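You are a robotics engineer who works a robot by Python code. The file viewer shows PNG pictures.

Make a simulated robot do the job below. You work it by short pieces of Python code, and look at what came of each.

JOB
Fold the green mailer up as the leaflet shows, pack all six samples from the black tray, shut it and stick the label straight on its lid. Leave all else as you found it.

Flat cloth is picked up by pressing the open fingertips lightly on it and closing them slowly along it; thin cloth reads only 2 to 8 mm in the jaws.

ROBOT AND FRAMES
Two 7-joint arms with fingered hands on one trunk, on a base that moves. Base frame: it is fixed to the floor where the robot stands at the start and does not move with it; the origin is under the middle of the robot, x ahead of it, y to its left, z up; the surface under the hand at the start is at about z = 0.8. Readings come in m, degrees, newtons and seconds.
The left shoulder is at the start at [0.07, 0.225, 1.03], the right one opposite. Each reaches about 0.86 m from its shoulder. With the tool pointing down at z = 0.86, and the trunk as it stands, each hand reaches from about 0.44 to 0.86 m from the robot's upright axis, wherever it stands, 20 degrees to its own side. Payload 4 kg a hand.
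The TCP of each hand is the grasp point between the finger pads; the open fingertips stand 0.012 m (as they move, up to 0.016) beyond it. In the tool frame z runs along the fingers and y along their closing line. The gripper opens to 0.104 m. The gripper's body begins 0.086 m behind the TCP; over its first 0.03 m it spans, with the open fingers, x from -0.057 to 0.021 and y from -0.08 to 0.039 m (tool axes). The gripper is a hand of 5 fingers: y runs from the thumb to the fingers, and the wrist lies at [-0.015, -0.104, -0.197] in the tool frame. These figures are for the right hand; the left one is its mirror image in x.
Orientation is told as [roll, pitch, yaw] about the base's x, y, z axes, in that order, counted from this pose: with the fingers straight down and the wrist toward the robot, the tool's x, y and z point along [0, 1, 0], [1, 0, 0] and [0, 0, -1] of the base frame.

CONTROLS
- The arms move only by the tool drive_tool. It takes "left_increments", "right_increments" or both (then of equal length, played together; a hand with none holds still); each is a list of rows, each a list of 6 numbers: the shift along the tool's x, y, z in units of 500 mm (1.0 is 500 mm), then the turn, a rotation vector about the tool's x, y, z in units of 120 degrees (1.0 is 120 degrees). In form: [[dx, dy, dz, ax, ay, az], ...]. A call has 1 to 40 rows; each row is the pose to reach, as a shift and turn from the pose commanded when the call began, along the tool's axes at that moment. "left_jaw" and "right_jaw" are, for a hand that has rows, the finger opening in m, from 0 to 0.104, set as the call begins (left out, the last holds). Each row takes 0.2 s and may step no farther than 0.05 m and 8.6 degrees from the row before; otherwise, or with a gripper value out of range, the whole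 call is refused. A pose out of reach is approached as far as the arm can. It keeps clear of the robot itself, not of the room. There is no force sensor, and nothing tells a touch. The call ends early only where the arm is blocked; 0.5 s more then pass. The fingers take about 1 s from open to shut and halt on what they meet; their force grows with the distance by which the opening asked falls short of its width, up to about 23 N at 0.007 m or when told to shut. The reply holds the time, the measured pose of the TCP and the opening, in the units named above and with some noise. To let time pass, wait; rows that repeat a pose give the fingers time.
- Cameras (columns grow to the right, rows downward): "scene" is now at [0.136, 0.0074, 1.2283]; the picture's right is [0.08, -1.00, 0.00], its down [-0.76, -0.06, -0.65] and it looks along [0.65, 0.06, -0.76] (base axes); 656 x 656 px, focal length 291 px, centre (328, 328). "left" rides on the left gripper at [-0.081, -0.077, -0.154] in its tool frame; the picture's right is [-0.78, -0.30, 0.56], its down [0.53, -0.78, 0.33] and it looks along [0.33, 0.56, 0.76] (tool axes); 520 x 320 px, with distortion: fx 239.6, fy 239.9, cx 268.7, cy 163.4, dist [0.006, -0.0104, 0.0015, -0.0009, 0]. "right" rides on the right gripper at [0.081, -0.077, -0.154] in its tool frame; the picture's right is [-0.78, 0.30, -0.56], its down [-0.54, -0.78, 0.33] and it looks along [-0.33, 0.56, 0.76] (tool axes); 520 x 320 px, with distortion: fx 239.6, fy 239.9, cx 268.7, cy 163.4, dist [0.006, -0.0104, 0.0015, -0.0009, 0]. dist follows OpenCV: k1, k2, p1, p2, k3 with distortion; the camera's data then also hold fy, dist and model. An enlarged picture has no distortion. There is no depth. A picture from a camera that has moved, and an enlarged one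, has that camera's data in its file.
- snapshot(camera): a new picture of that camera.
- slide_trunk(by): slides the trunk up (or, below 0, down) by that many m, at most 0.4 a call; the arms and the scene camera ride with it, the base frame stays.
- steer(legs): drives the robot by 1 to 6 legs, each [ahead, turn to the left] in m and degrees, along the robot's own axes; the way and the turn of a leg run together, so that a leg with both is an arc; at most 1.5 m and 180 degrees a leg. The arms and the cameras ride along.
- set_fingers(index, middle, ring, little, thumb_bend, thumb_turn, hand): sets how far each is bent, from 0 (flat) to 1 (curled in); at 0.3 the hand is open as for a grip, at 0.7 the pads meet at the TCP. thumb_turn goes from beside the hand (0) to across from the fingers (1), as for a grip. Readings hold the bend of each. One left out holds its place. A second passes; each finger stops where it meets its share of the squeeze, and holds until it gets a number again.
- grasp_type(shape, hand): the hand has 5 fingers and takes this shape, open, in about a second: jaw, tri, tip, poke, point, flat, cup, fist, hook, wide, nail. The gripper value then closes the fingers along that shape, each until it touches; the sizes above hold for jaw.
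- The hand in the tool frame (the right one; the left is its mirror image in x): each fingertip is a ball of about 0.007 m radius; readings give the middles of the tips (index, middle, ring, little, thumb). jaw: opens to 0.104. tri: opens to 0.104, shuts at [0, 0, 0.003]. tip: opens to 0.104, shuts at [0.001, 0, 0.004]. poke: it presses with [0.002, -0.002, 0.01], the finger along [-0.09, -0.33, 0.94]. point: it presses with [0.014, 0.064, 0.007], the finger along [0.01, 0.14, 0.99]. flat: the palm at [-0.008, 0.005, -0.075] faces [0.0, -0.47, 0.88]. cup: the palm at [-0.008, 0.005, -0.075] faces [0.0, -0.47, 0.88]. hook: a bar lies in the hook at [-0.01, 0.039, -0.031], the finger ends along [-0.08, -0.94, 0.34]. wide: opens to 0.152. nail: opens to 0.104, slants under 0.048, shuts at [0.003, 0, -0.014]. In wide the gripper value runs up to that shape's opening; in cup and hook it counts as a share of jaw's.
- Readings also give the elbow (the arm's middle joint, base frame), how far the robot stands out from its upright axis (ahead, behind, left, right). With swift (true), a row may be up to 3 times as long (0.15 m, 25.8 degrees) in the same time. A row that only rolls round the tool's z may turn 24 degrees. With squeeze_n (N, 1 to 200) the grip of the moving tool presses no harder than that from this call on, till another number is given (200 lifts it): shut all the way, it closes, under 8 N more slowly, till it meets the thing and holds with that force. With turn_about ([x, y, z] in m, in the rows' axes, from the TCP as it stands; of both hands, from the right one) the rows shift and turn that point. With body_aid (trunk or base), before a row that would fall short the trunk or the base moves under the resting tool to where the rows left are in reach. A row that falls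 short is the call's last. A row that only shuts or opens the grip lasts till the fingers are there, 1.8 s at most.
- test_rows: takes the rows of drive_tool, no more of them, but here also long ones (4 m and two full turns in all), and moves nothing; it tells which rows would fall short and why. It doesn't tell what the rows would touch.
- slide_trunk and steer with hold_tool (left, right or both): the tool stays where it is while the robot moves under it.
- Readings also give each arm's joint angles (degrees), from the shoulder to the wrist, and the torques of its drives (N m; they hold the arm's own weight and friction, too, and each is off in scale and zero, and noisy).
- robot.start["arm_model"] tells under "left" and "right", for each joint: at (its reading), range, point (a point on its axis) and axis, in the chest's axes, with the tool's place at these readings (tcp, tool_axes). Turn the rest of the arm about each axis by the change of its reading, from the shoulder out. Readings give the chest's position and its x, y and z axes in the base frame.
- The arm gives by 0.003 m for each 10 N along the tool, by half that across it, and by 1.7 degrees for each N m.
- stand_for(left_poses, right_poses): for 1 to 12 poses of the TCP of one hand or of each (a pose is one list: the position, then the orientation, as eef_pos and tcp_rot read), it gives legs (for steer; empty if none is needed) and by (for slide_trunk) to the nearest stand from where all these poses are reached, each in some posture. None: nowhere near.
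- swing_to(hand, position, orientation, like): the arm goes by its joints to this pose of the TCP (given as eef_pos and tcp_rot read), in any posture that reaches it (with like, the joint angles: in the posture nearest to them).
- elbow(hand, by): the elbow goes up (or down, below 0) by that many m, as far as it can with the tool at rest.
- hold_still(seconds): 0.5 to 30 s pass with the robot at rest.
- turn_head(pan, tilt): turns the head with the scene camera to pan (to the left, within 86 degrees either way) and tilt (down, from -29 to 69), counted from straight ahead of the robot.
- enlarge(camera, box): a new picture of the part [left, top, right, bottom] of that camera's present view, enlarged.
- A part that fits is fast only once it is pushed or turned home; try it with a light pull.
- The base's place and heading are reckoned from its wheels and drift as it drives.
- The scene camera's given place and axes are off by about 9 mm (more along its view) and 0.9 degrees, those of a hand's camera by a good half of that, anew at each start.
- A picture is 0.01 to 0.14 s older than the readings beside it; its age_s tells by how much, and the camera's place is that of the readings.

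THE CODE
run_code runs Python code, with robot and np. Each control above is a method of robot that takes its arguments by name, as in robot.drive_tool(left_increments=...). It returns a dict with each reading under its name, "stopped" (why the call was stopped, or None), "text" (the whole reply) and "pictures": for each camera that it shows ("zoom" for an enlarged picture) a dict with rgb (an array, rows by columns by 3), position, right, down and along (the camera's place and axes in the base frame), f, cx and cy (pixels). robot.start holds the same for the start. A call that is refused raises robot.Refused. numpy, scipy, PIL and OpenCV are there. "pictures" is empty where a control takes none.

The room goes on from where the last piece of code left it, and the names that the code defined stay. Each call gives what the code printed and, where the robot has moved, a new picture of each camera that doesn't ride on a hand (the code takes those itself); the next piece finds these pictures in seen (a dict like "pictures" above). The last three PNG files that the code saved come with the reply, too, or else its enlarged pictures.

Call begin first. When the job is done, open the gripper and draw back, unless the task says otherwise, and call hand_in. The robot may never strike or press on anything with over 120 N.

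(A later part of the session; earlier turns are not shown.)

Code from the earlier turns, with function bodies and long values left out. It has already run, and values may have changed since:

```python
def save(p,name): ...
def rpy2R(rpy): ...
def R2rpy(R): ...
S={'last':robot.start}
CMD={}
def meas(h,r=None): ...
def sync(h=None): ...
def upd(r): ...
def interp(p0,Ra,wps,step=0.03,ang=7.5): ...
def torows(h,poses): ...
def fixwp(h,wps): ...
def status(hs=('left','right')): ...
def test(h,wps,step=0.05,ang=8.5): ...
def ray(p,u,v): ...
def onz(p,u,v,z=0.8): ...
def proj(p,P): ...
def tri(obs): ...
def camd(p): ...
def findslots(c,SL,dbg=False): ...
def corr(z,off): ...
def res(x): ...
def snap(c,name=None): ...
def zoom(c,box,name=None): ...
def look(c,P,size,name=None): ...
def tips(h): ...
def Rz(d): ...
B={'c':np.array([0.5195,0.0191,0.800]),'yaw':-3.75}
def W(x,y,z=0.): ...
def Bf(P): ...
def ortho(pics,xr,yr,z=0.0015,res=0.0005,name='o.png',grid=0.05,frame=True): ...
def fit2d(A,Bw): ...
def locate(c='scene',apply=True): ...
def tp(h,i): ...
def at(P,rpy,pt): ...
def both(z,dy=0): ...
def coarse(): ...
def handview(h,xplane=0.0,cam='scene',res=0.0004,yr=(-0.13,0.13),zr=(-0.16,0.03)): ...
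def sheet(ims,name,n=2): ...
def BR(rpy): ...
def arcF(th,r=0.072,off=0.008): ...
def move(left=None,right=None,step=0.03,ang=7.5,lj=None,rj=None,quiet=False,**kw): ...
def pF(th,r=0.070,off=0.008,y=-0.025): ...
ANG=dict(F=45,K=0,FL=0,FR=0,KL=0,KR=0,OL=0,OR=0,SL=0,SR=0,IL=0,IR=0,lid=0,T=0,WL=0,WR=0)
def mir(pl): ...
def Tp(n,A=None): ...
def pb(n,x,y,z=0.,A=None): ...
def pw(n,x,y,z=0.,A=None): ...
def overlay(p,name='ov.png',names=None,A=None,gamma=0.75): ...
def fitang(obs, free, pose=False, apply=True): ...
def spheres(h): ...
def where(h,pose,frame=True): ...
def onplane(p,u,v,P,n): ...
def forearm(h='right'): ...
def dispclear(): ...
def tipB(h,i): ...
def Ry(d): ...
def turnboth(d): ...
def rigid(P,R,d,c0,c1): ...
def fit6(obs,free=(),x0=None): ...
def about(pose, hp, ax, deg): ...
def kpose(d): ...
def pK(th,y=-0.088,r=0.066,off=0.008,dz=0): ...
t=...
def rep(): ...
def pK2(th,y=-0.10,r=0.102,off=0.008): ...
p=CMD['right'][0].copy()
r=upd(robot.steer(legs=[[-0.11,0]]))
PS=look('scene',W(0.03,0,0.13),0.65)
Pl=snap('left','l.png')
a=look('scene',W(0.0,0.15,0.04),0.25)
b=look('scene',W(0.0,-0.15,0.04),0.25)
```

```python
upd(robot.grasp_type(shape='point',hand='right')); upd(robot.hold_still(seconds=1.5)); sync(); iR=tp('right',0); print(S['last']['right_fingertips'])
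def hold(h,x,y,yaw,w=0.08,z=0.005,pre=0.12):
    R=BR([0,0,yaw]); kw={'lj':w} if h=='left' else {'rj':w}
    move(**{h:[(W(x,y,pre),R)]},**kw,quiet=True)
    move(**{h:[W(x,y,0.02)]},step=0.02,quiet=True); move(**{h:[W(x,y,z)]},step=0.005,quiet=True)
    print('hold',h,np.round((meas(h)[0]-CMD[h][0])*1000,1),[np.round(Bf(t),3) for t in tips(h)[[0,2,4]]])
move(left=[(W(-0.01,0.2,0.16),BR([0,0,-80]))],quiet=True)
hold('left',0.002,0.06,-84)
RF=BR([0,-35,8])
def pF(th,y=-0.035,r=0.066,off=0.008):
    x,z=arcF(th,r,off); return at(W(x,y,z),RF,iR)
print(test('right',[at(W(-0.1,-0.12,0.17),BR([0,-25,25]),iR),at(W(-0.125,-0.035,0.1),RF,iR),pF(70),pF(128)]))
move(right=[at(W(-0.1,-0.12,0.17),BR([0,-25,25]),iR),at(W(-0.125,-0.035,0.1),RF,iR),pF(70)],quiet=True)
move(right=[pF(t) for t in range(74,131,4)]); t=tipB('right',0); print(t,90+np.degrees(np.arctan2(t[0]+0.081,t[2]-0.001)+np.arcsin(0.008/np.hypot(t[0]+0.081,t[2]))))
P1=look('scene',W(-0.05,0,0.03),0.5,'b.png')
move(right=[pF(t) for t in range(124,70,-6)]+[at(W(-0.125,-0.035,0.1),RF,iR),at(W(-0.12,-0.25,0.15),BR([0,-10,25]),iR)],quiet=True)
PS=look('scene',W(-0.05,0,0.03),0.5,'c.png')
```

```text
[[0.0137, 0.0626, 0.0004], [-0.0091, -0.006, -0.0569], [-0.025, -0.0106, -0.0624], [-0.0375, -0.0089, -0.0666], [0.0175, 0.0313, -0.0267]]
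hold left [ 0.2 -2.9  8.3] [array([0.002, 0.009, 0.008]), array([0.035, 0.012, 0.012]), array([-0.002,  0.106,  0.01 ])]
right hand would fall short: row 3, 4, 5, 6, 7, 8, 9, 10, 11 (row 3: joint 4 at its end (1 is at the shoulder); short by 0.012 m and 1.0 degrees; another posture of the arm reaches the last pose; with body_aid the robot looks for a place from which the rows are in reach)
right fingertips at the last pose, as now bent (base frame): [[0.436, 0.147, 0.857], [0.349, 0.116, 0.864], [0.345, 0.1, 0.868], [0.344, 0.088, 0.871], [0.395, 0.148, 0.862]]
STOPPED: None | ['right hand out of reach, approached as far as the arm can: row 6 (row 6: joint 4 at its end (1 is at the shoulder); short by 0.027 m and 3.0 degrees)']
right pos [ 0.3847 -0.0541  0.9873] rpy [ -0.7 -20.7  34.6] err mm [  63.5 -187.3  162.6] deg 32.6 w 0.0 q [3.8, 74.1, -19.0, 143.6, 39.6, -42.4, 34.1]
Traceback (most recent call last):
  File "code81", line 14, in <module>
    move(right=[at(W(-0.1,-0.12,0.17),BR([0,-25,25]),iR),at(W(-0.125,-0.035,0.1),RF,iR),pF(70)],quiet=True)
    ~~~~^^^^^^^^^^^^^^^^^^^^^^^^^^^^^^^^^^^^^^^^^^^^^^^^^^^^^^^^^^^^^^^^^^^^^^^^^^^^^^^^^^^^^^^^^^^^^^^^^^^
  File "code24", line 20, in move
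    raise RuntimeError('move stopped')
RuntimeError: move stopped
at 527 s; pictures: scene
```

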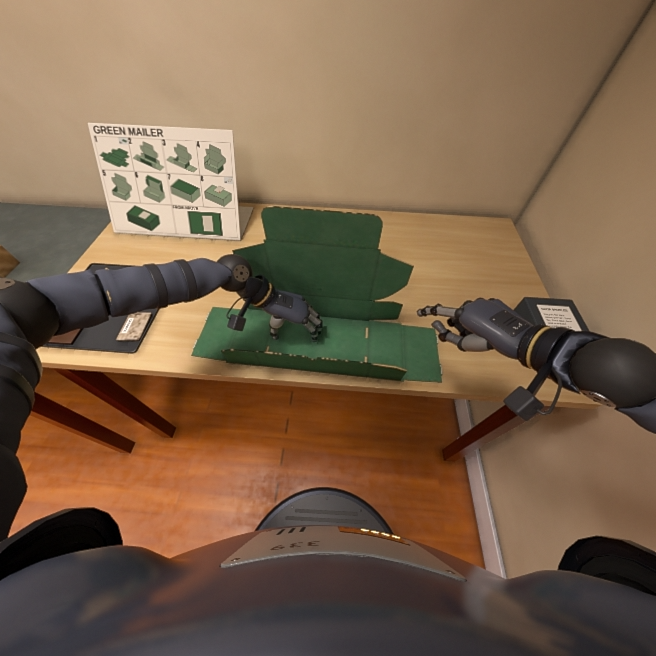

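```python
_move=move
def move(left=None,right=None,check=True,**kw):
    if check:
        for h,w in (('left',left),('right',right)):
            if w is not None:
                t=test(h,w)
                if 'every row is in reach' not in t: raise RuntimeError('unreachable: '+t.split('\n')[0])
    return _move(left=left,right=right,**kw)
RF=BR([0,-15,38])
move(right=[at(W(-0.05,-0.16,0.14),BR([0,-10,40]),iR),at(W(-0.115,-0.04,0.105),RF,iR),pF(68)],quiet=True)
move(right=[pF(t) for t in range(74,131,4)]); t=tipB('right',0); print(t,90+np.degrees(np.arctan2(t[0]+0.081,t[2]-0.001)+np.arcsin(0.008/np.hypot(t[0]+0.081,t[2]))))
P1=look('scene',W(-0.05,0,0.03),0.5,'b.png')
move(right=[pF(t) for t in range(124,66,-6)]+[at(W(-0.115,-0.04,0.105),RF,iR),at(W(-0.08,-0.27,0.13),BR([0,0,40]),iR)],quiet=True)
PS=look('scene',W(-0.05,0,0.03),0.5,'c.png')
```

```text
right pos [0.3943 0.1028 0.8448] rpy [  0.  -14.9  35.1] err mm [-1.5  1.1  3.9] deg 0.3 w 0.0 q [13.2, 32.1, -49.1, 124.9, 9.4, -58.9, 28.3]
[-0.0463 -0.0342  0.0612] 126.49985044381158
Traceback (most recent call last):
  File "code82", line 14, in <module>
    move(right=[pF(t) for t in range(124,66,-6)]+[at(W(-0.115,-0.04,0.105),RF,iR),at(W(-0.08,-0.27,0.13),BR([0,0,40]),iR)],quiet=True)
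    ~~~~^^^^^^^^^^^^^^^^^^^^^^^^^^^^^^^^^^^^^^^^^^^^^^^^^^^^^^^^^^^^^^^^^^^^^^^^^^^^^^^^^^^^^^^^^^^^^^^^^^^^^^^^^^^^^^^^^^^^^^^^^^^^^^
  File "code82", line 8, in move
    if 'every row is in reach' not in t: raise RuntimeError('unreachable: '+t.split('\n')[0])
                                         ^^^^^^^^^^^^^^^^^^^^^^^^^^^^^^^^^^^^^^^^^^^^^^^^^^^^
RuntimeError: unreachable: right hand would fall short: row 13, 14 (row 13: joint 4 at its end (1 is at the shoulder); short by 0.037 m and 2.0 degrees; another posture of the arm reaches the last pose; with body_aid the robot looks for a place from which the rows are in reach)
at 533 s; pictures: scene, b.png
```

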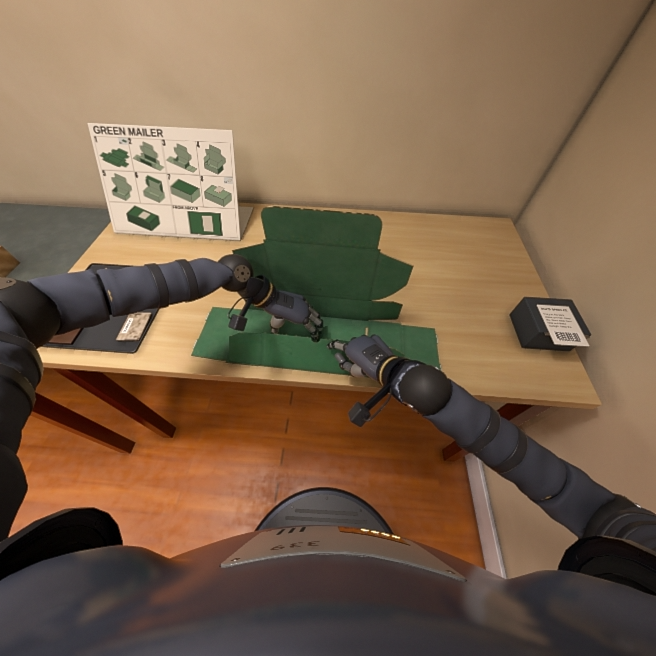

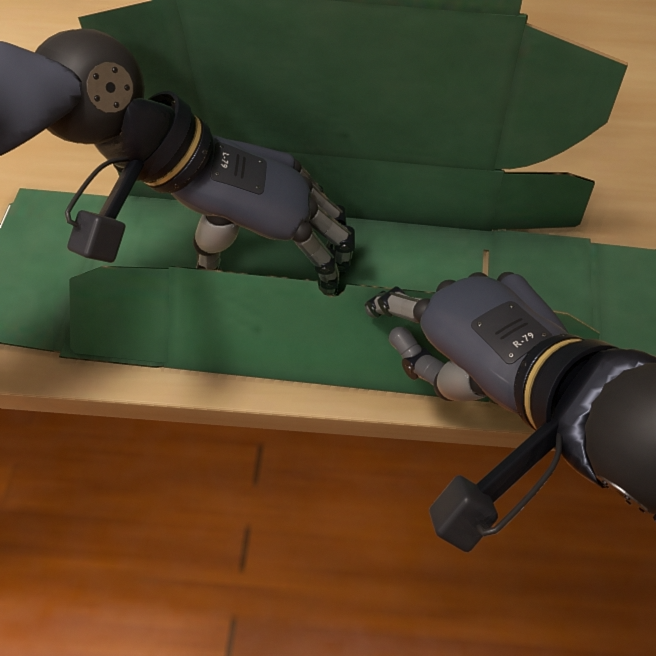

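```python
move(right=[pF(t) for t in range(124,66,-6)]+[at(W(-0.115,-0.04,0.105),RF,iR),at(W(-0.03,-0.16,0.125),BR([0,-5,50]),iR),at(W(0.0,-0.26,0.12),BR([0,0,65]),iR)],quiet=True)
PS=look('scene',W(-0.03,0,0.03),0.5); ANG['F']=88; overlay(PS); Pl=snap('left','l.png');Pr=snap('right','r.png')
```

```text
at 538 s; pictures: scene, ov.png, l.png, r.png
```

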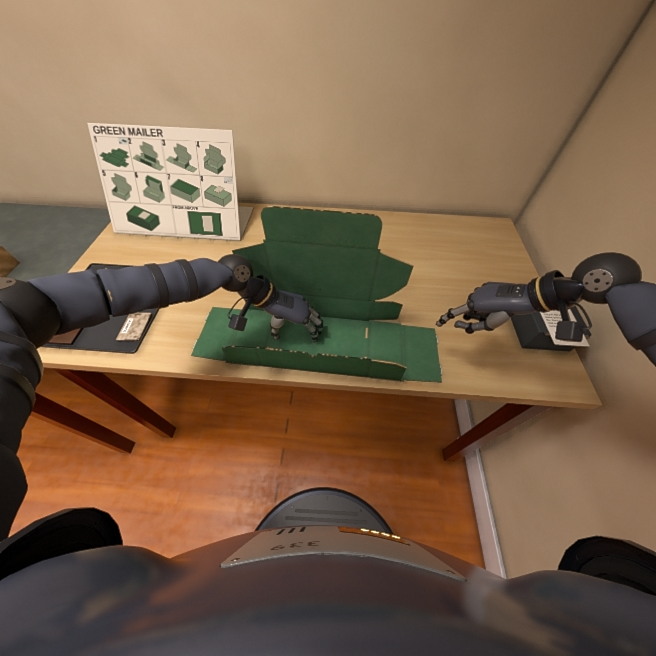

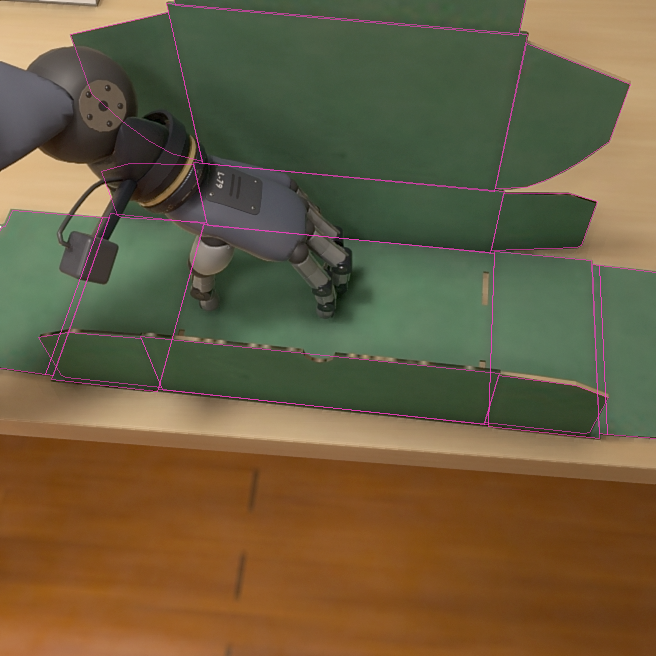

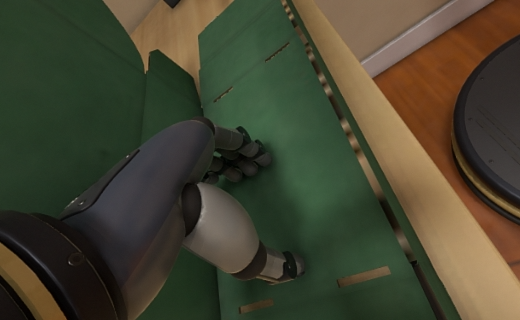

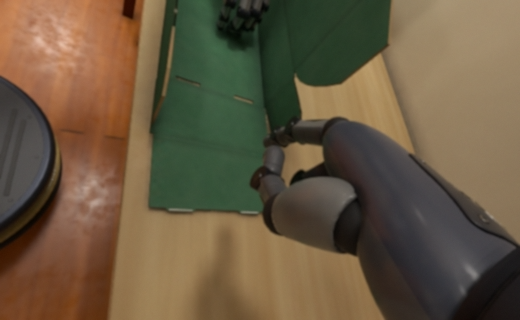

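```python
RB=BR([0,-35,25])
def pB(th,r=0.2,y=-0.075):
    t=np.radians(th); return at(W(0.081+r*np.cos(t)-0.008*np.sin(t),y,r*np.sin(t)+0.008*np.cos(t)),RB,iR)
print(where('right',pB(96)))
move(right=[at(W(0.02,-0.16,0.15),BR([0,-20,45]),iR),pB(100)],quiet=True)
move(right=[pB(t) for t in range(96,52,-4)]); 
look('scene',W(0.08,0,0.13),0.65,'b.png')
move(right=[pB(t) for t in range(60,101,5)]+[at(W(0.02,-0.16,0.15),BR([0,-20,45]),iR),at(W(0.0,-0.26,0.12),BR([0,0,65]),iR)],quiet=True)
PS=look('scene',W(0.03,0,0.13),0.65,'c.png'); Pr=snap('right'); overlay(Pr);
```

```text
{'wrist': array([-0.162, -0.207,  0.264]), 'flange': array([-0.1  , -0.178,  0.24 ]), 'cam': array([-0.16 , -0.1  ,  0.244]), 'palm': array([-0.053, -0.156,  0.239]), 'palm2': array([-0.012, -0.136,  0.244])}
right pos [0.6216 0.0629 0.936 ] rpy [  0.1 -34.8  21.7] err mm [-1.7 -0.2  1.3] deg 0.2 w 0.0 q [27.5, 20.0, -32.8, 98.8, 10.5, -41.2, 21.9]
at 547 s; pictures: scene, b.png, c.png, ov.png
```

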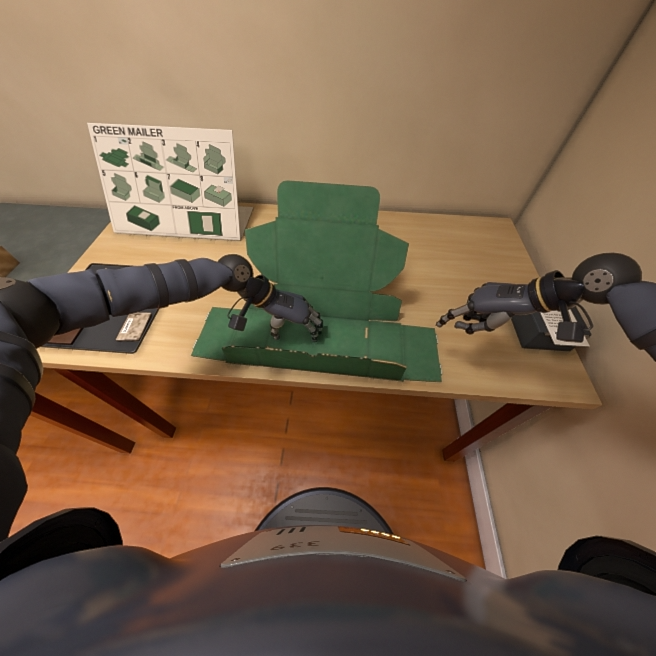

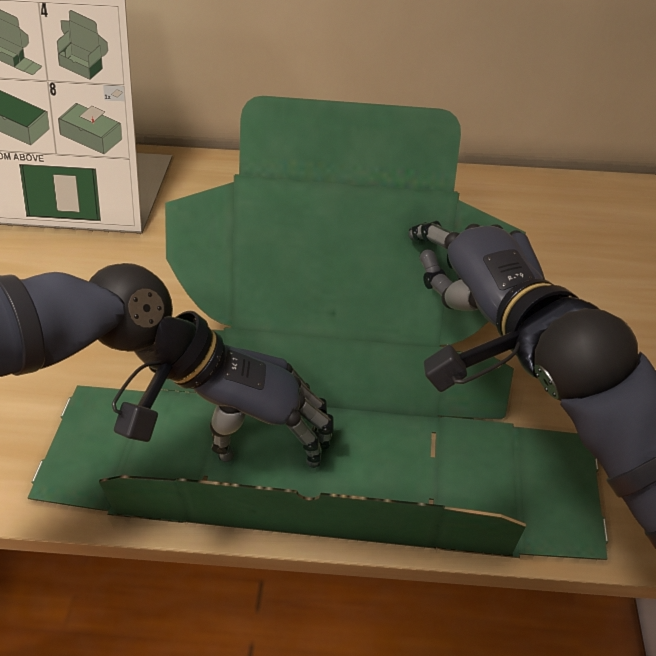

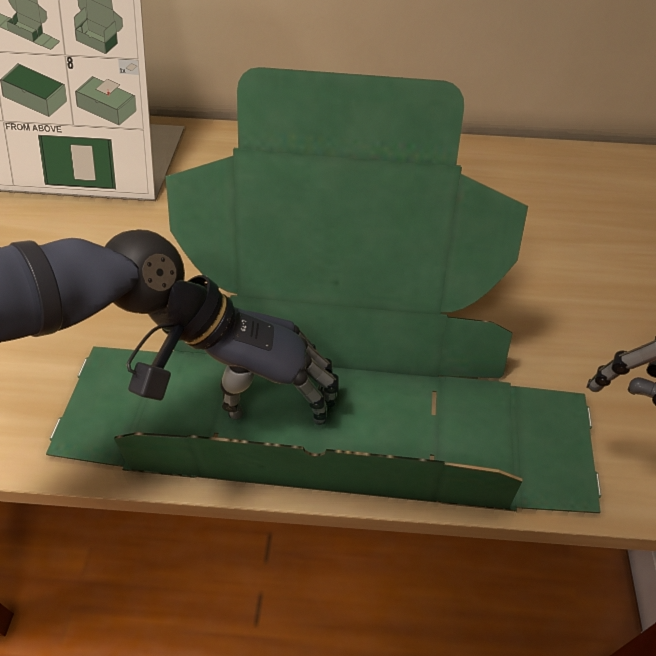

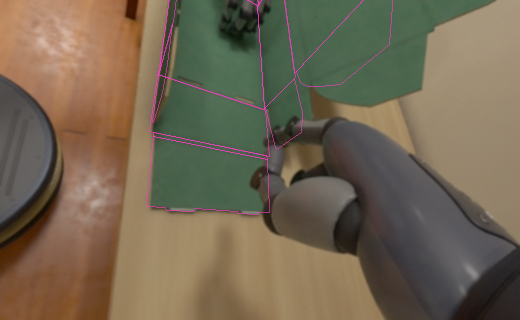

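```python
fitang([(PS,'K',(0.163,-0.1155),(442,312)),(PS,'K',(0.163,0.1155),(238,295)),(PS,'lid',(0.3225,-0.1155),(462,167)),(PS,'lid',(0.3225,0.1155),(234,148)),(PS,'KR',(0.146,-0.2),(512,333)),(PS,'WR',(0.289,-0.188),(528,207)),(PS,'WL',(0.289,0.188),(167,177)),(PS,'F',(-0.146,0.2),(114,437)),(PS,'F',(-0.146,-0.2),(523,481)),(Pr,'WR',(0.289,-0.188),(421,92)),(Pr,'WR',(0.232,-0.188),(371,107))],['K','lid','KR','F'])
```

```text
{'K': np.float64(65.5), 'lid': np.float64(0.7), 'KR': np.float64(-3.2), 'F': np.float64(88.9)} res mm [-1.4  1.6  1.1 -0.3 -0.1 -0.3  0.5  0.3  0.9 -0.4  0.3 -0.3  0.6 -0.7  0.1  0.6 -0.6 -0.5 -0.1 -1.5 -2.7  2. ]
at 547 s; pictures: none, as the robot has not moved
```

```python
upd(robot.grasp_type(shape='flat',hand='right'))
move(left=[CMD['left'][0]+[0,0,0.02],W(-0.02,0.06,0.125)],quiet=True)
move(right=[([0.50,-0.2,0.95],[0,-15,60])],quiet=True)
r=upd(robot.steer(legs=[[0.07,0]])); r=upd(robot.slide_trunk(by=-0.01)); sync(); print(r['robot x, y, heading'],r['chest position']); status()
thR=tp('right',4); print(thR)
snap('scene','a.png')
pre=[pK(55,y=-0.26,r=0.09,dz=0.03),pK(52,y=-0.2,r=0.08)]
print(test('right',pre+[pK(52),pK(70),pK(90),pK(126)]))
```

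```text
[0.035, 0.1354, 0.9] [0.037, 0.1326, 1.2069]
left pos [0.5371 0.2423 0.9145] rpy [ -0.2   0.  -87. ] err mm [0. 0. 0.] deg 0.0 w 0.0806 q [82.4, 44.5, -96.3, 97.6, 108.9, -50.3, -45.2]
right pos [ 0.5686 -0.1955  0.9412] rpy [  0.3 -14.8  60. ] err mm [0. 0. 0.] deg 0.0 w 0.0002 q [29.2, 65.3, -27.3, 91.2, 110.0, -61.2, -56.7]
[ 0.0411  0.0571 -0.0471]
every row is in reach
right fingertips at the last pose, as now bent (base frame): [[0.552, 0.135, 0.872], [0.57, 0.147, 0.886], [0.587, 0.139, 0.9], [0.601, 0.115, 0.917], [0.526, 0.089, 0.861]]
at 553 s; pictures: scene, a.png
```

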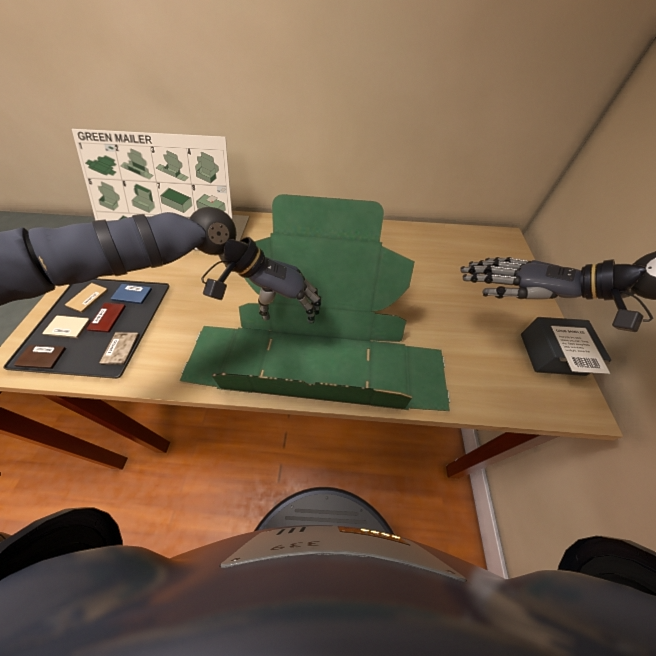

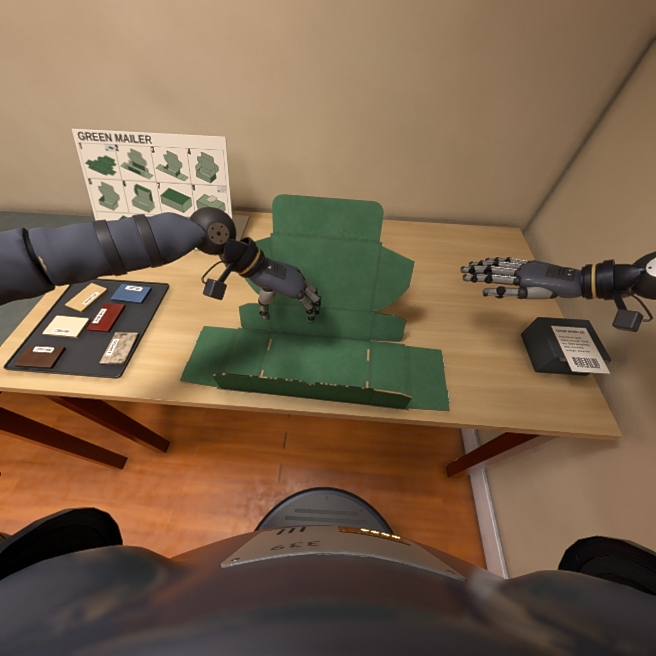

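```python
locate()
HL=W(-0.077,-0.08,0.012)
move(left=[(W(-0.04,0.02,0.135),BR([0,0,-45])),(HL+[0,0,0.11],BR([0,3,-5]))],lj=0.104,quiet=True)
r=upd(robot.elbow(hand='left',by=0.08)); print(forearm('left'))
move(left=[HL+[0,0,0.02]],step=0.015,quiet=True); move(left=[HL+[0,0,-0.005]],step=0.005); print([np.round(Bf(t),3) for t in tips('left')])
move(right=[pK(55,y=-0.26,r=0.10,dz=0.03)],step=0.02,quiet=True); dispclear()
move(right=[pK(52,y=-0.2,r=0.08),pK(52)],step=0.015,quiet=True)
def Kang():
    t=tipB('right',4); return 90+np.degrees(np.arctan2(0.081-t[0],t[2]-0.001)+np.arcsin(0.008/np.hypot(t[0]-0.081,t[2])))
move(right=[pK(t) for t in range(55,122,3)]); print(Kang())
th=121
while Kang()<119.3 and th<129:
    th+=1.5; move(right=[pK(th)],quiet=True); print(th,Kang())
move(right=[pK(t) for t in range(118,71,-3)],quiet=True)
PS=look('scene',W(0.08,0,0.15),0.65,'a.png'); Pr=snap('right','r.png')
```

```text
slots [0, 2] centre [0.4842 0.1806] yaw -3.03 err 0.1 mm
(array([0.3104, 0.1312, 1.1253]), array([0.4309, 0.4055, 1.2027]))
left pos [0.4028 0.103  0.8148] rpy [ 0.   1.2 -8.1] err mm [-0.3 -1.8  7.8] deg 1.8 w 0.1023 q [74.3, 10.8, -115.9, 119.1, 27.6, -86.7, 113.2]
[array([-0.02 , -0.093,  0.011]), array([-0.018, -0.076,  0.01 ]), array([-0.016, -0.06 ,  0.013]), array([-0.016, -0.043,  0.032]), array([-0.136, -0.077,  0.015])]
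forearm clear 0.06284610712421057 cam clear 0.05669003323943256 wrist [ 0.6485 -0.3046  0.9689] elbow [ 0.3568 -0.2395  1.0412]
right pos [0.6078 0.0573 0.8387] rpy [-41.  -16.6 106.9] err mm [ 0.1 -0.5  1.6] deg 0.5 w 0.0002 q [27.3, 31.1, -35.1, 86.4, 94.6, -51.0, -106.5]
116.77237995548701
122.5 118.98032456964802
124.0 121.66627878289668
at 577 s; pictures: scene, a.png, r.png
```

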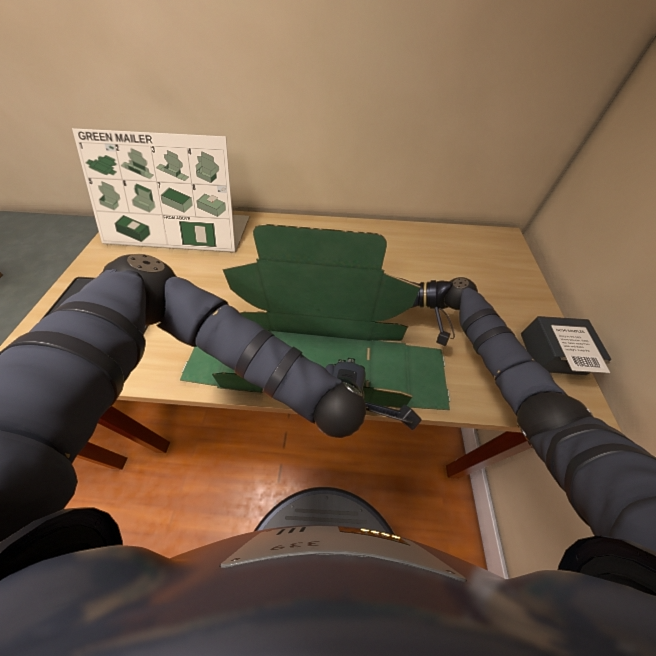

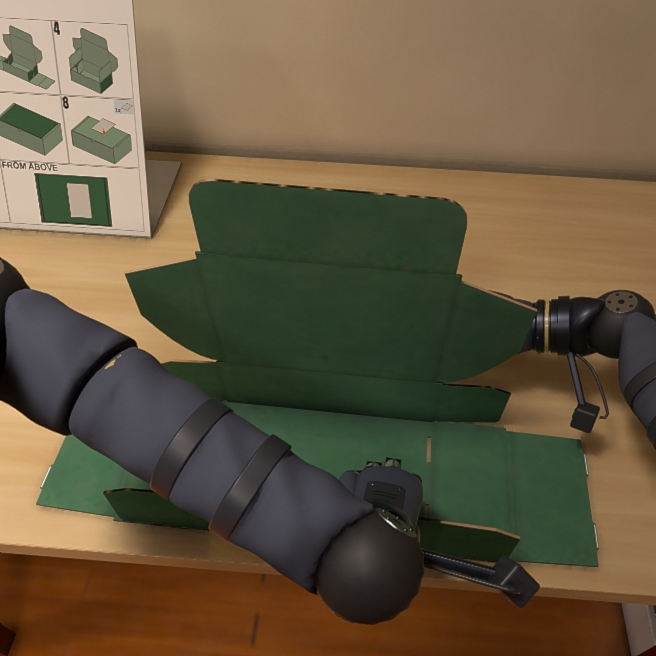

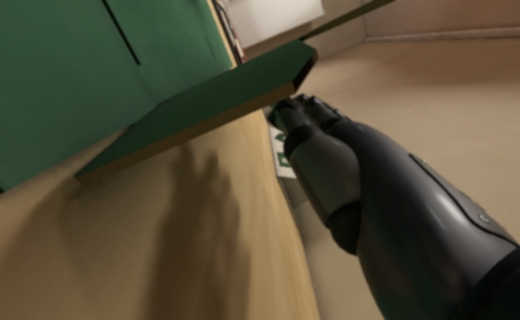

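```python
ANG['K']=89
fitang([(PS,'K',(0.163,-0.1155),(437,381)),(PS,'K',(0.163,0.1155),(219,361)),(PS,'lid',(0.3225,-0.1155),(462,275)),(PS,'lid',(0.3225,0.1155),(195,252)),(PS,'KR',(0.146,-0.2),(510,394)),(PS,'WR',(0.289,-0.188),(536,310)),(PS,'WL',(0.289,0.188),(125,274)),(PS,'F',(-0.146,0.2),(104,490)),(PS,'F',(-0.146,-0.2),(520,538)),(Pr,'KR',(0.146,-0.2),(294,88)),(Pr,'KR',(0.087,-0.2),(78,181))],['K','lid','KR','F'])
p=CMD['right'][0].copy()
move(right=[p+[0.015,-0.02,0.015],p+[0.01,-0.17,0.05],([0.56,-0.16,0.96],[0,-10,65])],step=0.02,quiet=True); dispclear()
upd(robot.grasp_type(shape='point',hand='right'))
move(left=[CMD['left'][0]+[0,0,0.11]],step=0.02,quiet=True)
move(left=[(W(-0.04,0.02,0.125),BR([0,0,-45])),(W(-0.02,0.06,0.12),BR([0,0,-75]))],lj=0.08,quiet=True)
locate()
PS=look('scene',W(0.03,0,0.1),0.65); overlay(PS);
```

```text
{'K': np.float64(92.2), 'lid': np.float64(-0.0), 'KR': np.float64(-7.0), 'F': np.float64(90.3)} res mm [-1.2  1.4  5.2  0.6 -0.1  0.7  0.5  0.1  0.6 -2.6  0.8  0.7  0.4 -1.4 -0.4  1.1  0.  -1.2  1.9 -1.7 -0.9 -0.5] 
forearm clear 0.207926327274436 cam clear 0.2255547606542422 wrist [ 0.5144 -0.2908  1.1373] elbow [ 0.2202 -0.3818  1.0883]
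slots [0, 2] centre [0.4842 0.1804] yaw -2.97 err 0.1 mm
at 586 s; pictures: scene, ov.png
```

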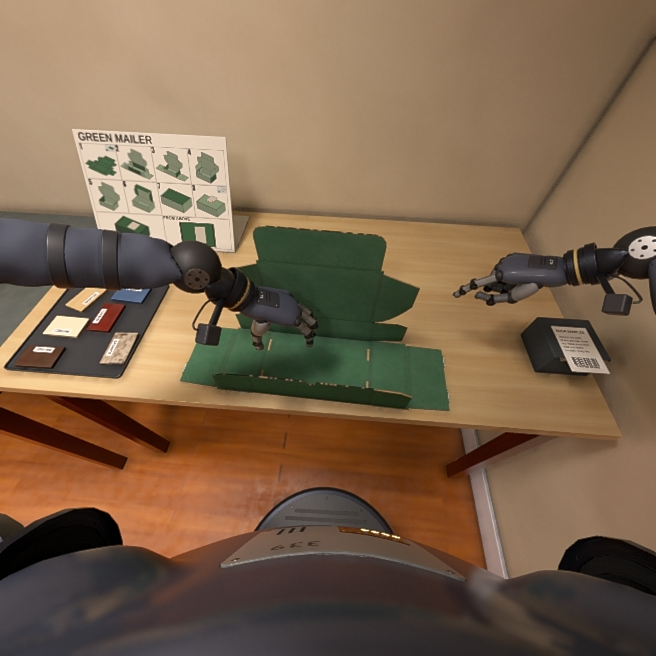

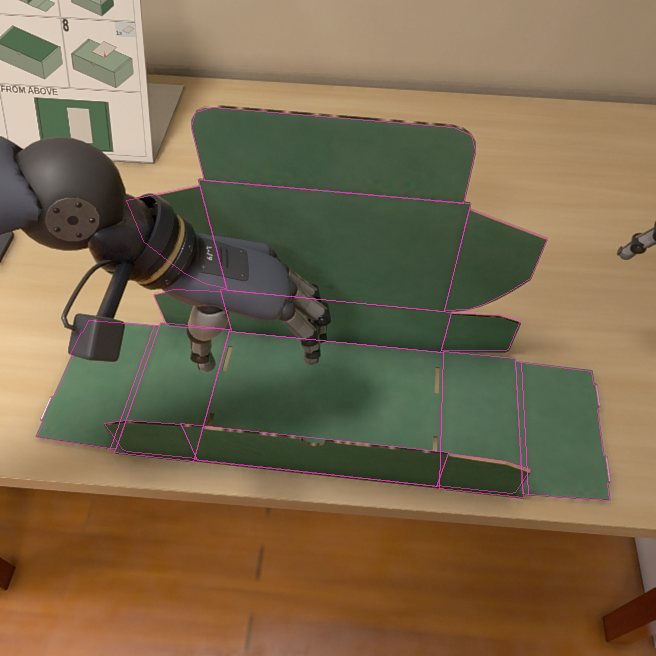

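```python
hold('left',-0.005,0.06,-80)
iR=tp('right',0); RB=BR([0,-25,40])
move(right=[at(W(0.02,-0.16,0.16),BR([0,-15,50]),iR),pB(102)],quiet=True)
move(right=[pB(t) for t in range(98,79,-3)]+[pB(79)],quiet=True); t=tipB('right',0); print(t)
move(right=[pB(t) for t in range(84,103,4)],quiet=True)
RI=BR([0,0,75])
move(right=[at(W(-0.04,-0.075,0.13),RI,iR),at(W(-0.062,-0.075,0.068),RI,iR)],quiet=True)
move(right=[at(W(-0.0845,-0.075,0.068),RI,iR)],step=0.004,quiet=True); print(tipB('right',0),[np.round(Bf(t),3) for t in tips('right')])
move(right=[at(W(-0.06,-0.075,0.07),RI,iR),at(W(-0.04,-0.09,0.13),RI,iR),at(W(0.0,-0.26,0.12),BR([0,0,70]),iR)],step=0.015,quiet=True)
PS=look('scene',W(0.03,0,0.1),0.65,'a.png'); Pr=snap('right','r.png')
```

```text
hold left [ 0.2 -4.4  7.2] [array([-0.002,  0.009,  0.009]), array([0.03 , 0.013, 0.013]), array([-0.012,  0.105,  0.008])]
[ 0.1081 -0.0753  0.1989]
[-0.0855 -0.0765  0.0691] [array([-0.085, -0.076,  0.069]), array([-0.08 , -0.151,  0.125]), array([-0.066, -0.158,  0.13 ]), array([-0.056, -0.16 ,  0.135]), array([-0.098, -0.107,  0.095])]
at 604 s; pictures: scene, a.png, r.png
```

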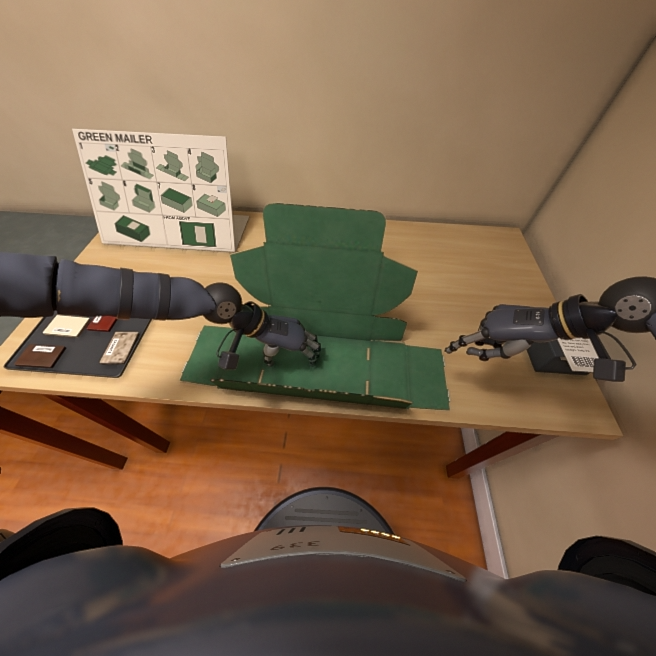

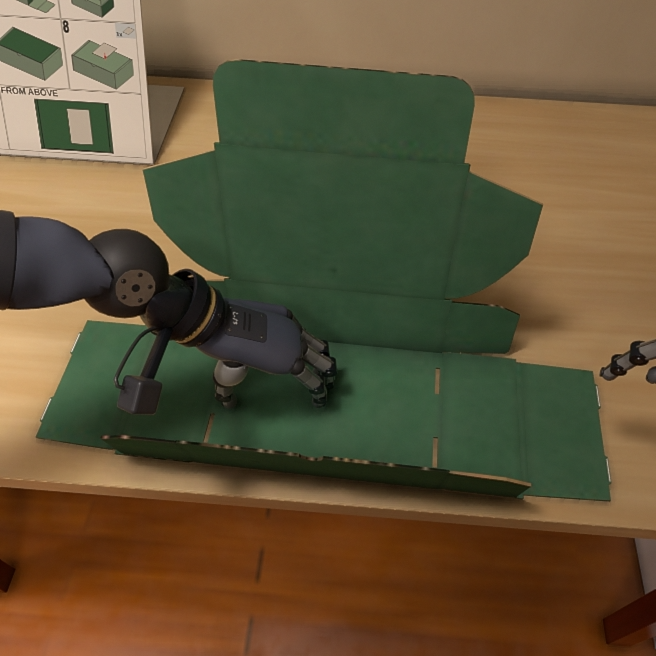

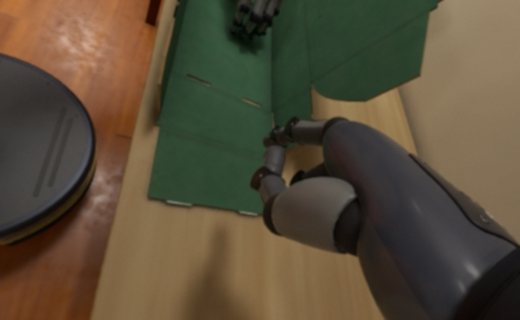

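```python
fitang([(PS,'K',(0.163,-0.1155),(447,298)),(PS,'K',(0.163,0.1155),(230,277)),(PS,'lid',(0.3225,-0.1155),(470,165)),(PS,'lid',(0.3225,0.1155),(214,143)),(PS,'KR',(0.146,-0.2),(519,314)),(PS,'WR',(0.289,-0.188),(543,206)),(PS,'WL',(0.289,0.188),(144,169)),(PS,'F',(-0.146,0.2),(101,437)),(PS,'F',(-0.146,-0.2),(531,484)),(Pr,'WR',(0.289,-0.188),(418,78)),(Pr,'WR',(0.232,-0.188),(364,101))],['K','lid','KR','F'])
```

```text
{'K': np.float64(77.9), 'lid': np.float64(2.2), 'KR': np.float64(-4.9), 'F': np.float64(79.0)} res mm [-2.7  0.3  2.   1.1 -0.3 -0.   0.1  0.3  0.7 -0.2 -0.3 -1.1 -0.5  0.3 -0.5 -0.1 -0.1  0.   1.6 -2.5  1.   1.2]
at 604 s; pictures: none, as the robot has not moved
```

```python
def earpt(n,e,r=0.056,hgt=0.036,off=0.008):
    sx=-1 if n[0]=='F' else 1; sy=1 if n[1]=='L' else -1
    A=dict(ANG); A[n]=e
    return pw(n,sx*(0.081+hgt),sy*(0.1225+r),-off,A)
def earpose(n,e,pt,**k):
    s=1 if n[1]=='R' else -1
    yaw=np.interp(e,[0,90,130],[48,75,82]) if n[0]=='F' else np.interp(e,[0,60,130],[92,72,68])
    return at(earpt(n,e,**k),BR([0,0,s*yaw]),pt)
def up(pose,dz): return (pose[0]+[0,0,dz],pose[1])
p0=earpose('FR',-14,iR)
move(right=[at(W(-0.07,-0.24,0.12),BR([0,0,60]),iR),up(p0,0.07),p0],quiet=True)
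move(right=[earpose('FR',e,iR) for e in range(-8,129,8)]); print(tipB('right',0))
look('scene',W(-0.02,-0.1,0.04),0.35,'a.png')
move(right=[earpose('FR',e,iR) for e in range(120,63,-8)],quiet=True)
move(right=[up(CMD['right'],0.08),at(W(0.03,-0.25,0.12),BR([0,0,80]),iR)],quiet=True)
PS=look('scene',W(-0.02,-0.1,0.04),0.35,'b.png')
```

```text
Traceback (most recent call last):
  File "code91", line 12, in <module>
    move(right=[at(W(-0.07,-0.24,0.12),BR([0,0,60]),iR),up(p0,0.07),p0],quiet=True)
    ~~~~^^^^^^^^^^^^^^^^^^^^^^^^^^^^^^^^^^^^^^^^^^^^^^^^^^^^^^^^^^^^^^^^^^^^^^^^^^^
  File "code82", line 8, in move
    if 'every row is in reach' not in t: raise RuntimeError('unreachable: '+t.split('\n')[0])
                                         ^^^^^^^^^^^^^^^^^^^^^^^^^^^^^^^^^^^^^^^^^^^^^^^^^^^^
RuntimeError: unreachable: right hand would fall short: row 3, 4, 5 (row 3: joint 4 at its end (1 is at the shoulder); short by 0.01 m and 1.0 degrees; another posture of the arm reaches the last pose; with body_aid the robot looks for a place from which the rows are in reach)
at 604 s; pictures: scene
```

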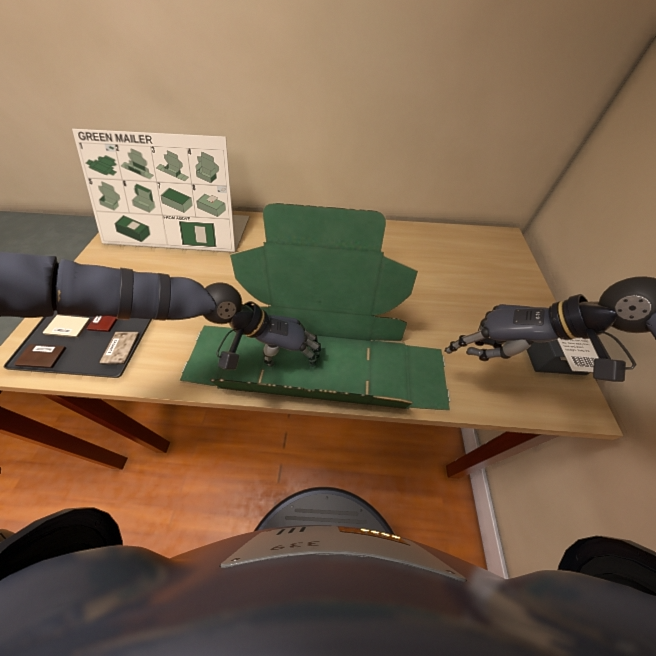

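```python
move(left=[CMD['left'][0]+[0,0,0.025]],quiet=True)
r=upd(robot.slide_trunk(by=0.08)); sync(); upd(robot.turn_head(pan=3,tilt=60))
hold('left',-0.005,0.06,-80,pre=0.06)
p0=earpose('FR',-14,iR)
move(right=[at(W(-0.07,-0.24,0.12),BR([0,0,60]),iR),up(p0,0.07),p0],quiet=True)
move(right=[earpose('FR',e,iR) for e in range(-8,129,8)]); print(tipB('right',0))
look('scene',W(-0.02,-0.1,0.04),0.35,'a.png')
move(right=[earpose('FR',e,iR) for e in range(120,63,-8)],quiet=True)
move(right=[up(CMD['right'],0.08),at(W(0.03,-0.25,0.12),BR([0,0,80]),iR)],quiet=True)
PS=look('scene',W(-0.02,-0.1,0.04),0.35,'b.png')
```

```text
hold left [-1.3 -1.9  9.9] [array([-0.003,  0.011,  0.011]), array([0.028, 0.016, 0.016]), array([-0.015,  0.106,  0.011])]
right pos [0.4403 0.0215 0.8465] rpy [ 0.1 -0.2 78.5] err mm [-0.8 -1.5  1.4] deg 0.3 w 0.0002 q [35.1, 49.1, -66.9, 108.7, 69.7, -47.6, -31.0]
[-0.0389 -0.0963  0.047 ]
at 622 s; pictures: scene, a.png, b.png
```

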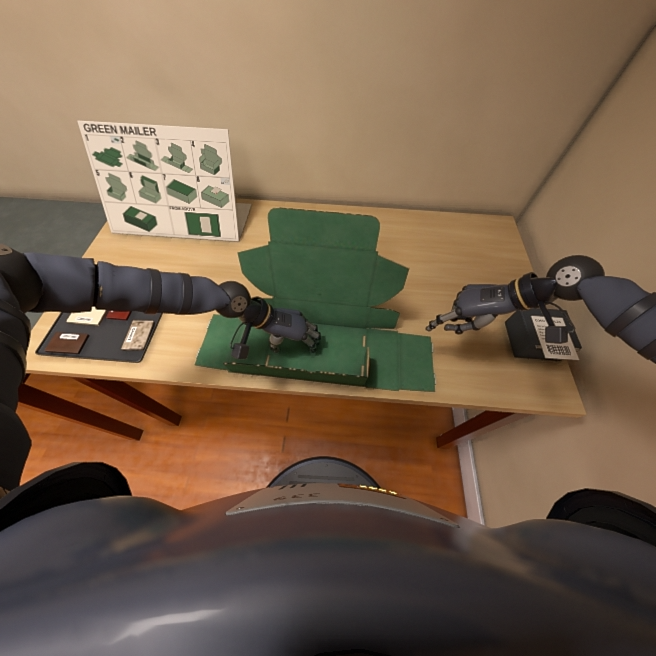

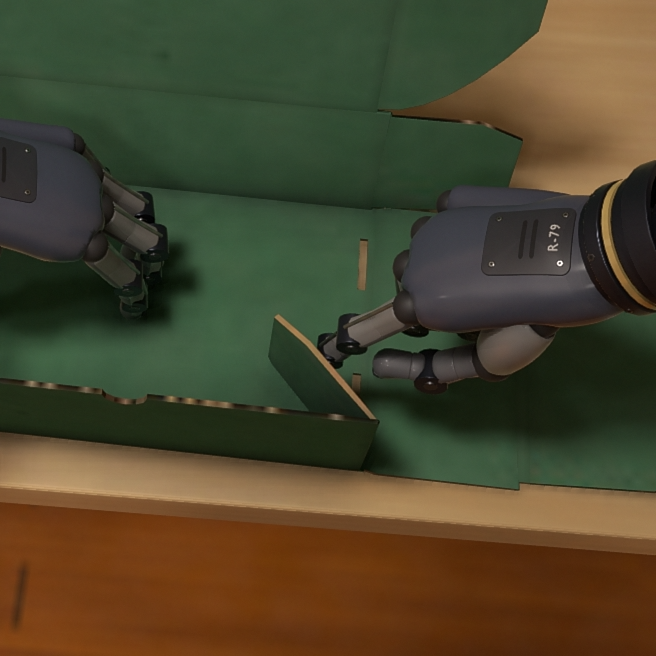

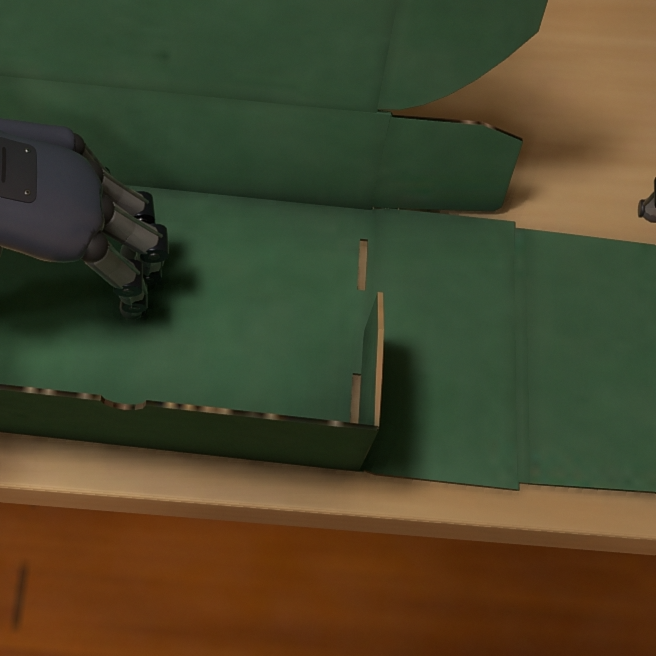

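```python
ANG['FR']=90
fitang([(PS,'F',(-0.1635,-0.123),(377,426)),(PS,'FR',(-0.146,-0.2),(380,293)),(PS,'K',(0.163,-0.123),(391,113)),(PS,'KR',(0.146,-0.2),(522,140)),(PS,'OR',(0.0828,-0.209),(515,222)),(PS,'OR',(-0.0828,-0.209),(520,488))],['F','FR','K','KR'],pose=True)
p0=earpose('KR',-22,iR)
move(right=[at(W(0.12,-0.25,0.09),BR([0,0,90]),iR),(p0[0]+Rz(B['yaw'])@[0.004,-0.05,0.01],p0[1]),p0],quiet=True)
move(right=[earpose('KR',e,iR) for e in range(-16,129,8)]); print(tipB('right',0))
look('scene',W(0.02,-0.1,0.04),0.35,'a.png')
move(right=[earpose('KR',e,iR) for e in range(120,63,-8)],quiet=True)
move(right=[at(W(0.02,-0.2,0.05),BR([0,0,72]),iR),at(W(0.0,-0.27,0.12),BR([0,0,75]),iR)],quiet=True)
PS=look('scene',W(0.02,-0.1,0.04),0.35,'b.png')
```

```text
{'F': np.float64(84.5), 'FR': np.float64(90.1), 'K': np.float64(79.5), 'KR': np.float64(-4.6)} res mm [ 0.6  0.5  0.1 -1.3 -0.3  0.   0.3 -0.1 -0.3 -0.  -0.4  0.8] (array([0.4837, 0.1804, 0.8   ]), np.float64(-2.78))
right pos [0.5013 0.0217 0.8448] rpy [-0.1 -0.3 65.3] err mm [-3.4  1.2  0. ] deg 0.3 w 0.0 q [37.4, 44.8, -64.4, 101.4, 64.3, -46.9, -19.4]
[ 0.0355 -0.0948  0.0455]
at 632 s; pictures: scene, a.png, b.png
```

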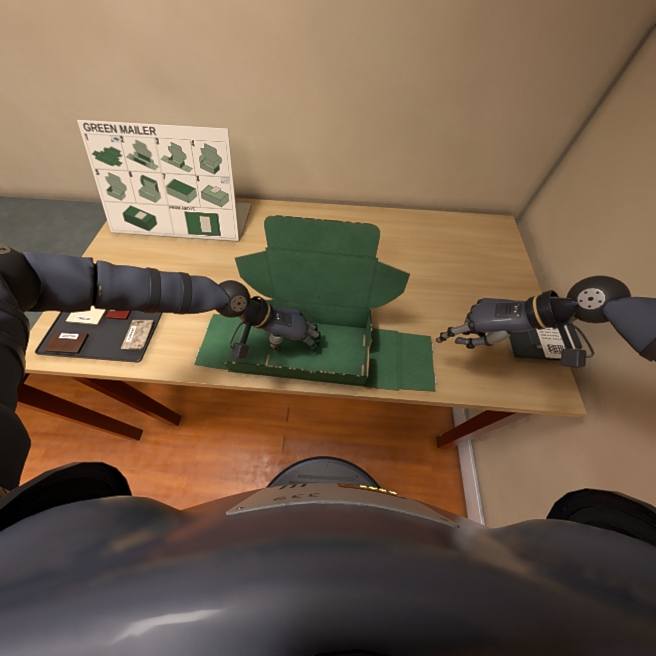

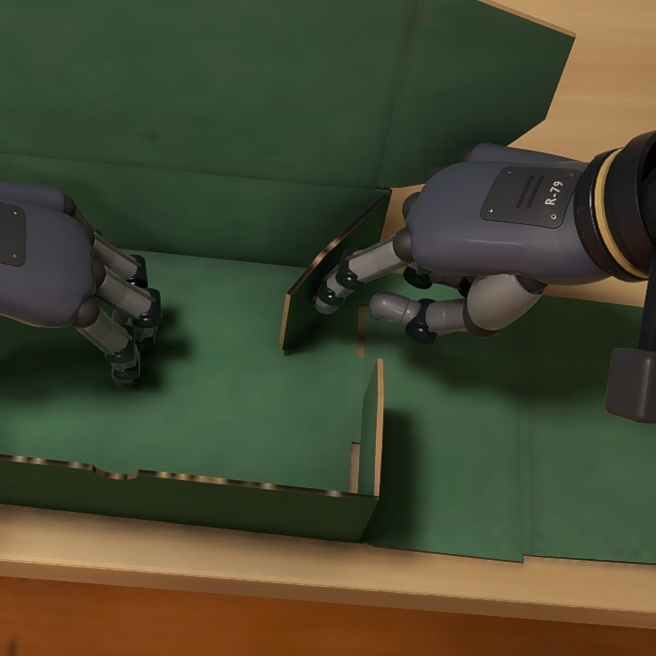

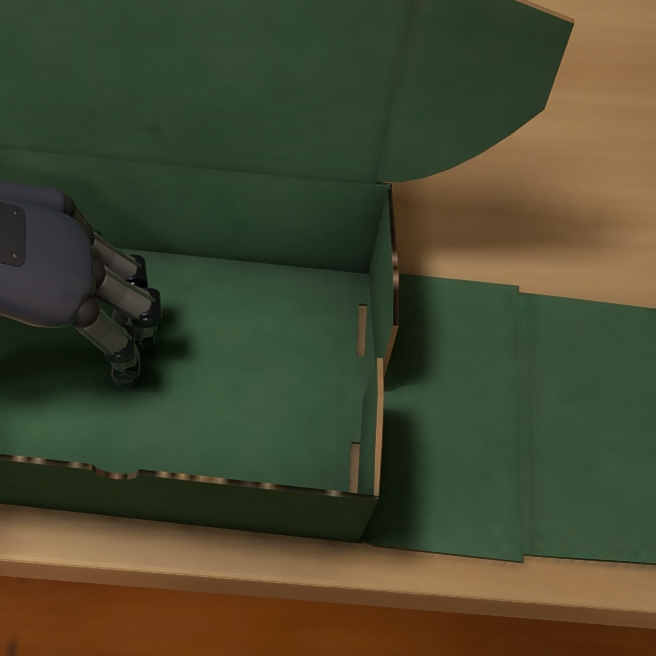

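```python
ANG['KR']=85
fitang([(PS,'F',(-0.1635,-0.123),(377,496)),(PS,'FR',(-0.146,-0.2),(380,359)),(PS,'K',(0.163,-0.123),(390,184)),(PS,'KR',(0.146,-0.2),(395,326)),(PS,'OR',(0.0828,-0.209),(519,286)),(PS,'OR',(-0.0828,-0.209),(523,560)),(PS,'WR',(0.289,-0.188),(574,21))],['F','FR','K','KR'],pose=True)
move(right=[at(W(0.02,-0.2,0.05),BR([0,0,72]),iR)]+[earpose('KR',e,iR) for e in range(70,135,8)],quiet=True)
move(right=[earpose('KR',e,iR) for e in range(126,69,-8)],quiet=True)
move(right=[at(W(0.02,-0.2,0.05),BR([0,0,72]),iR),at(W(0.0,-0.27,0.14),BR([0,0,75]),iR)],quiet=True)
move(left=[CMD['left'][0]+[0,0,0.02],W(-0.01,0.06,0.125),W(-0.01,0.3,0.14)],quiet=True)
upd(robot.grasp_type(shape='jaw',hand='right')); upd(robot.grasp_type(shape='point',hand='left')); upd(robot.hold_still(seconds=1.5)); sync()
iL=tp('left',0); print(iL)
locate()
PS=look('scene',W(0.0,0,0.04),0.5); ANG['KR']=90; overlay(PS);
```

```text
{'F': np.float64(85.2), 'FR': np.float64(90.0), 'K': np.float64(83.7), 'KR': np.float64(85.0)} res mm [ 0.8  0.4  0.1 -0.9 -0.2 -0.4  0.1 -2.7 -0.8  0.5  0.4  1.3 -0.5  2. ] (array([0.4825, 0.1804, 0.8   ]), np.float64(-2.58))
[-0.0138  0.062   0.0004]
slots [0, 2] centre [0.4842 0.1804] yaw -2.95 err 0.1 mm
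at 647 s; pictures: scene, ov.png
```

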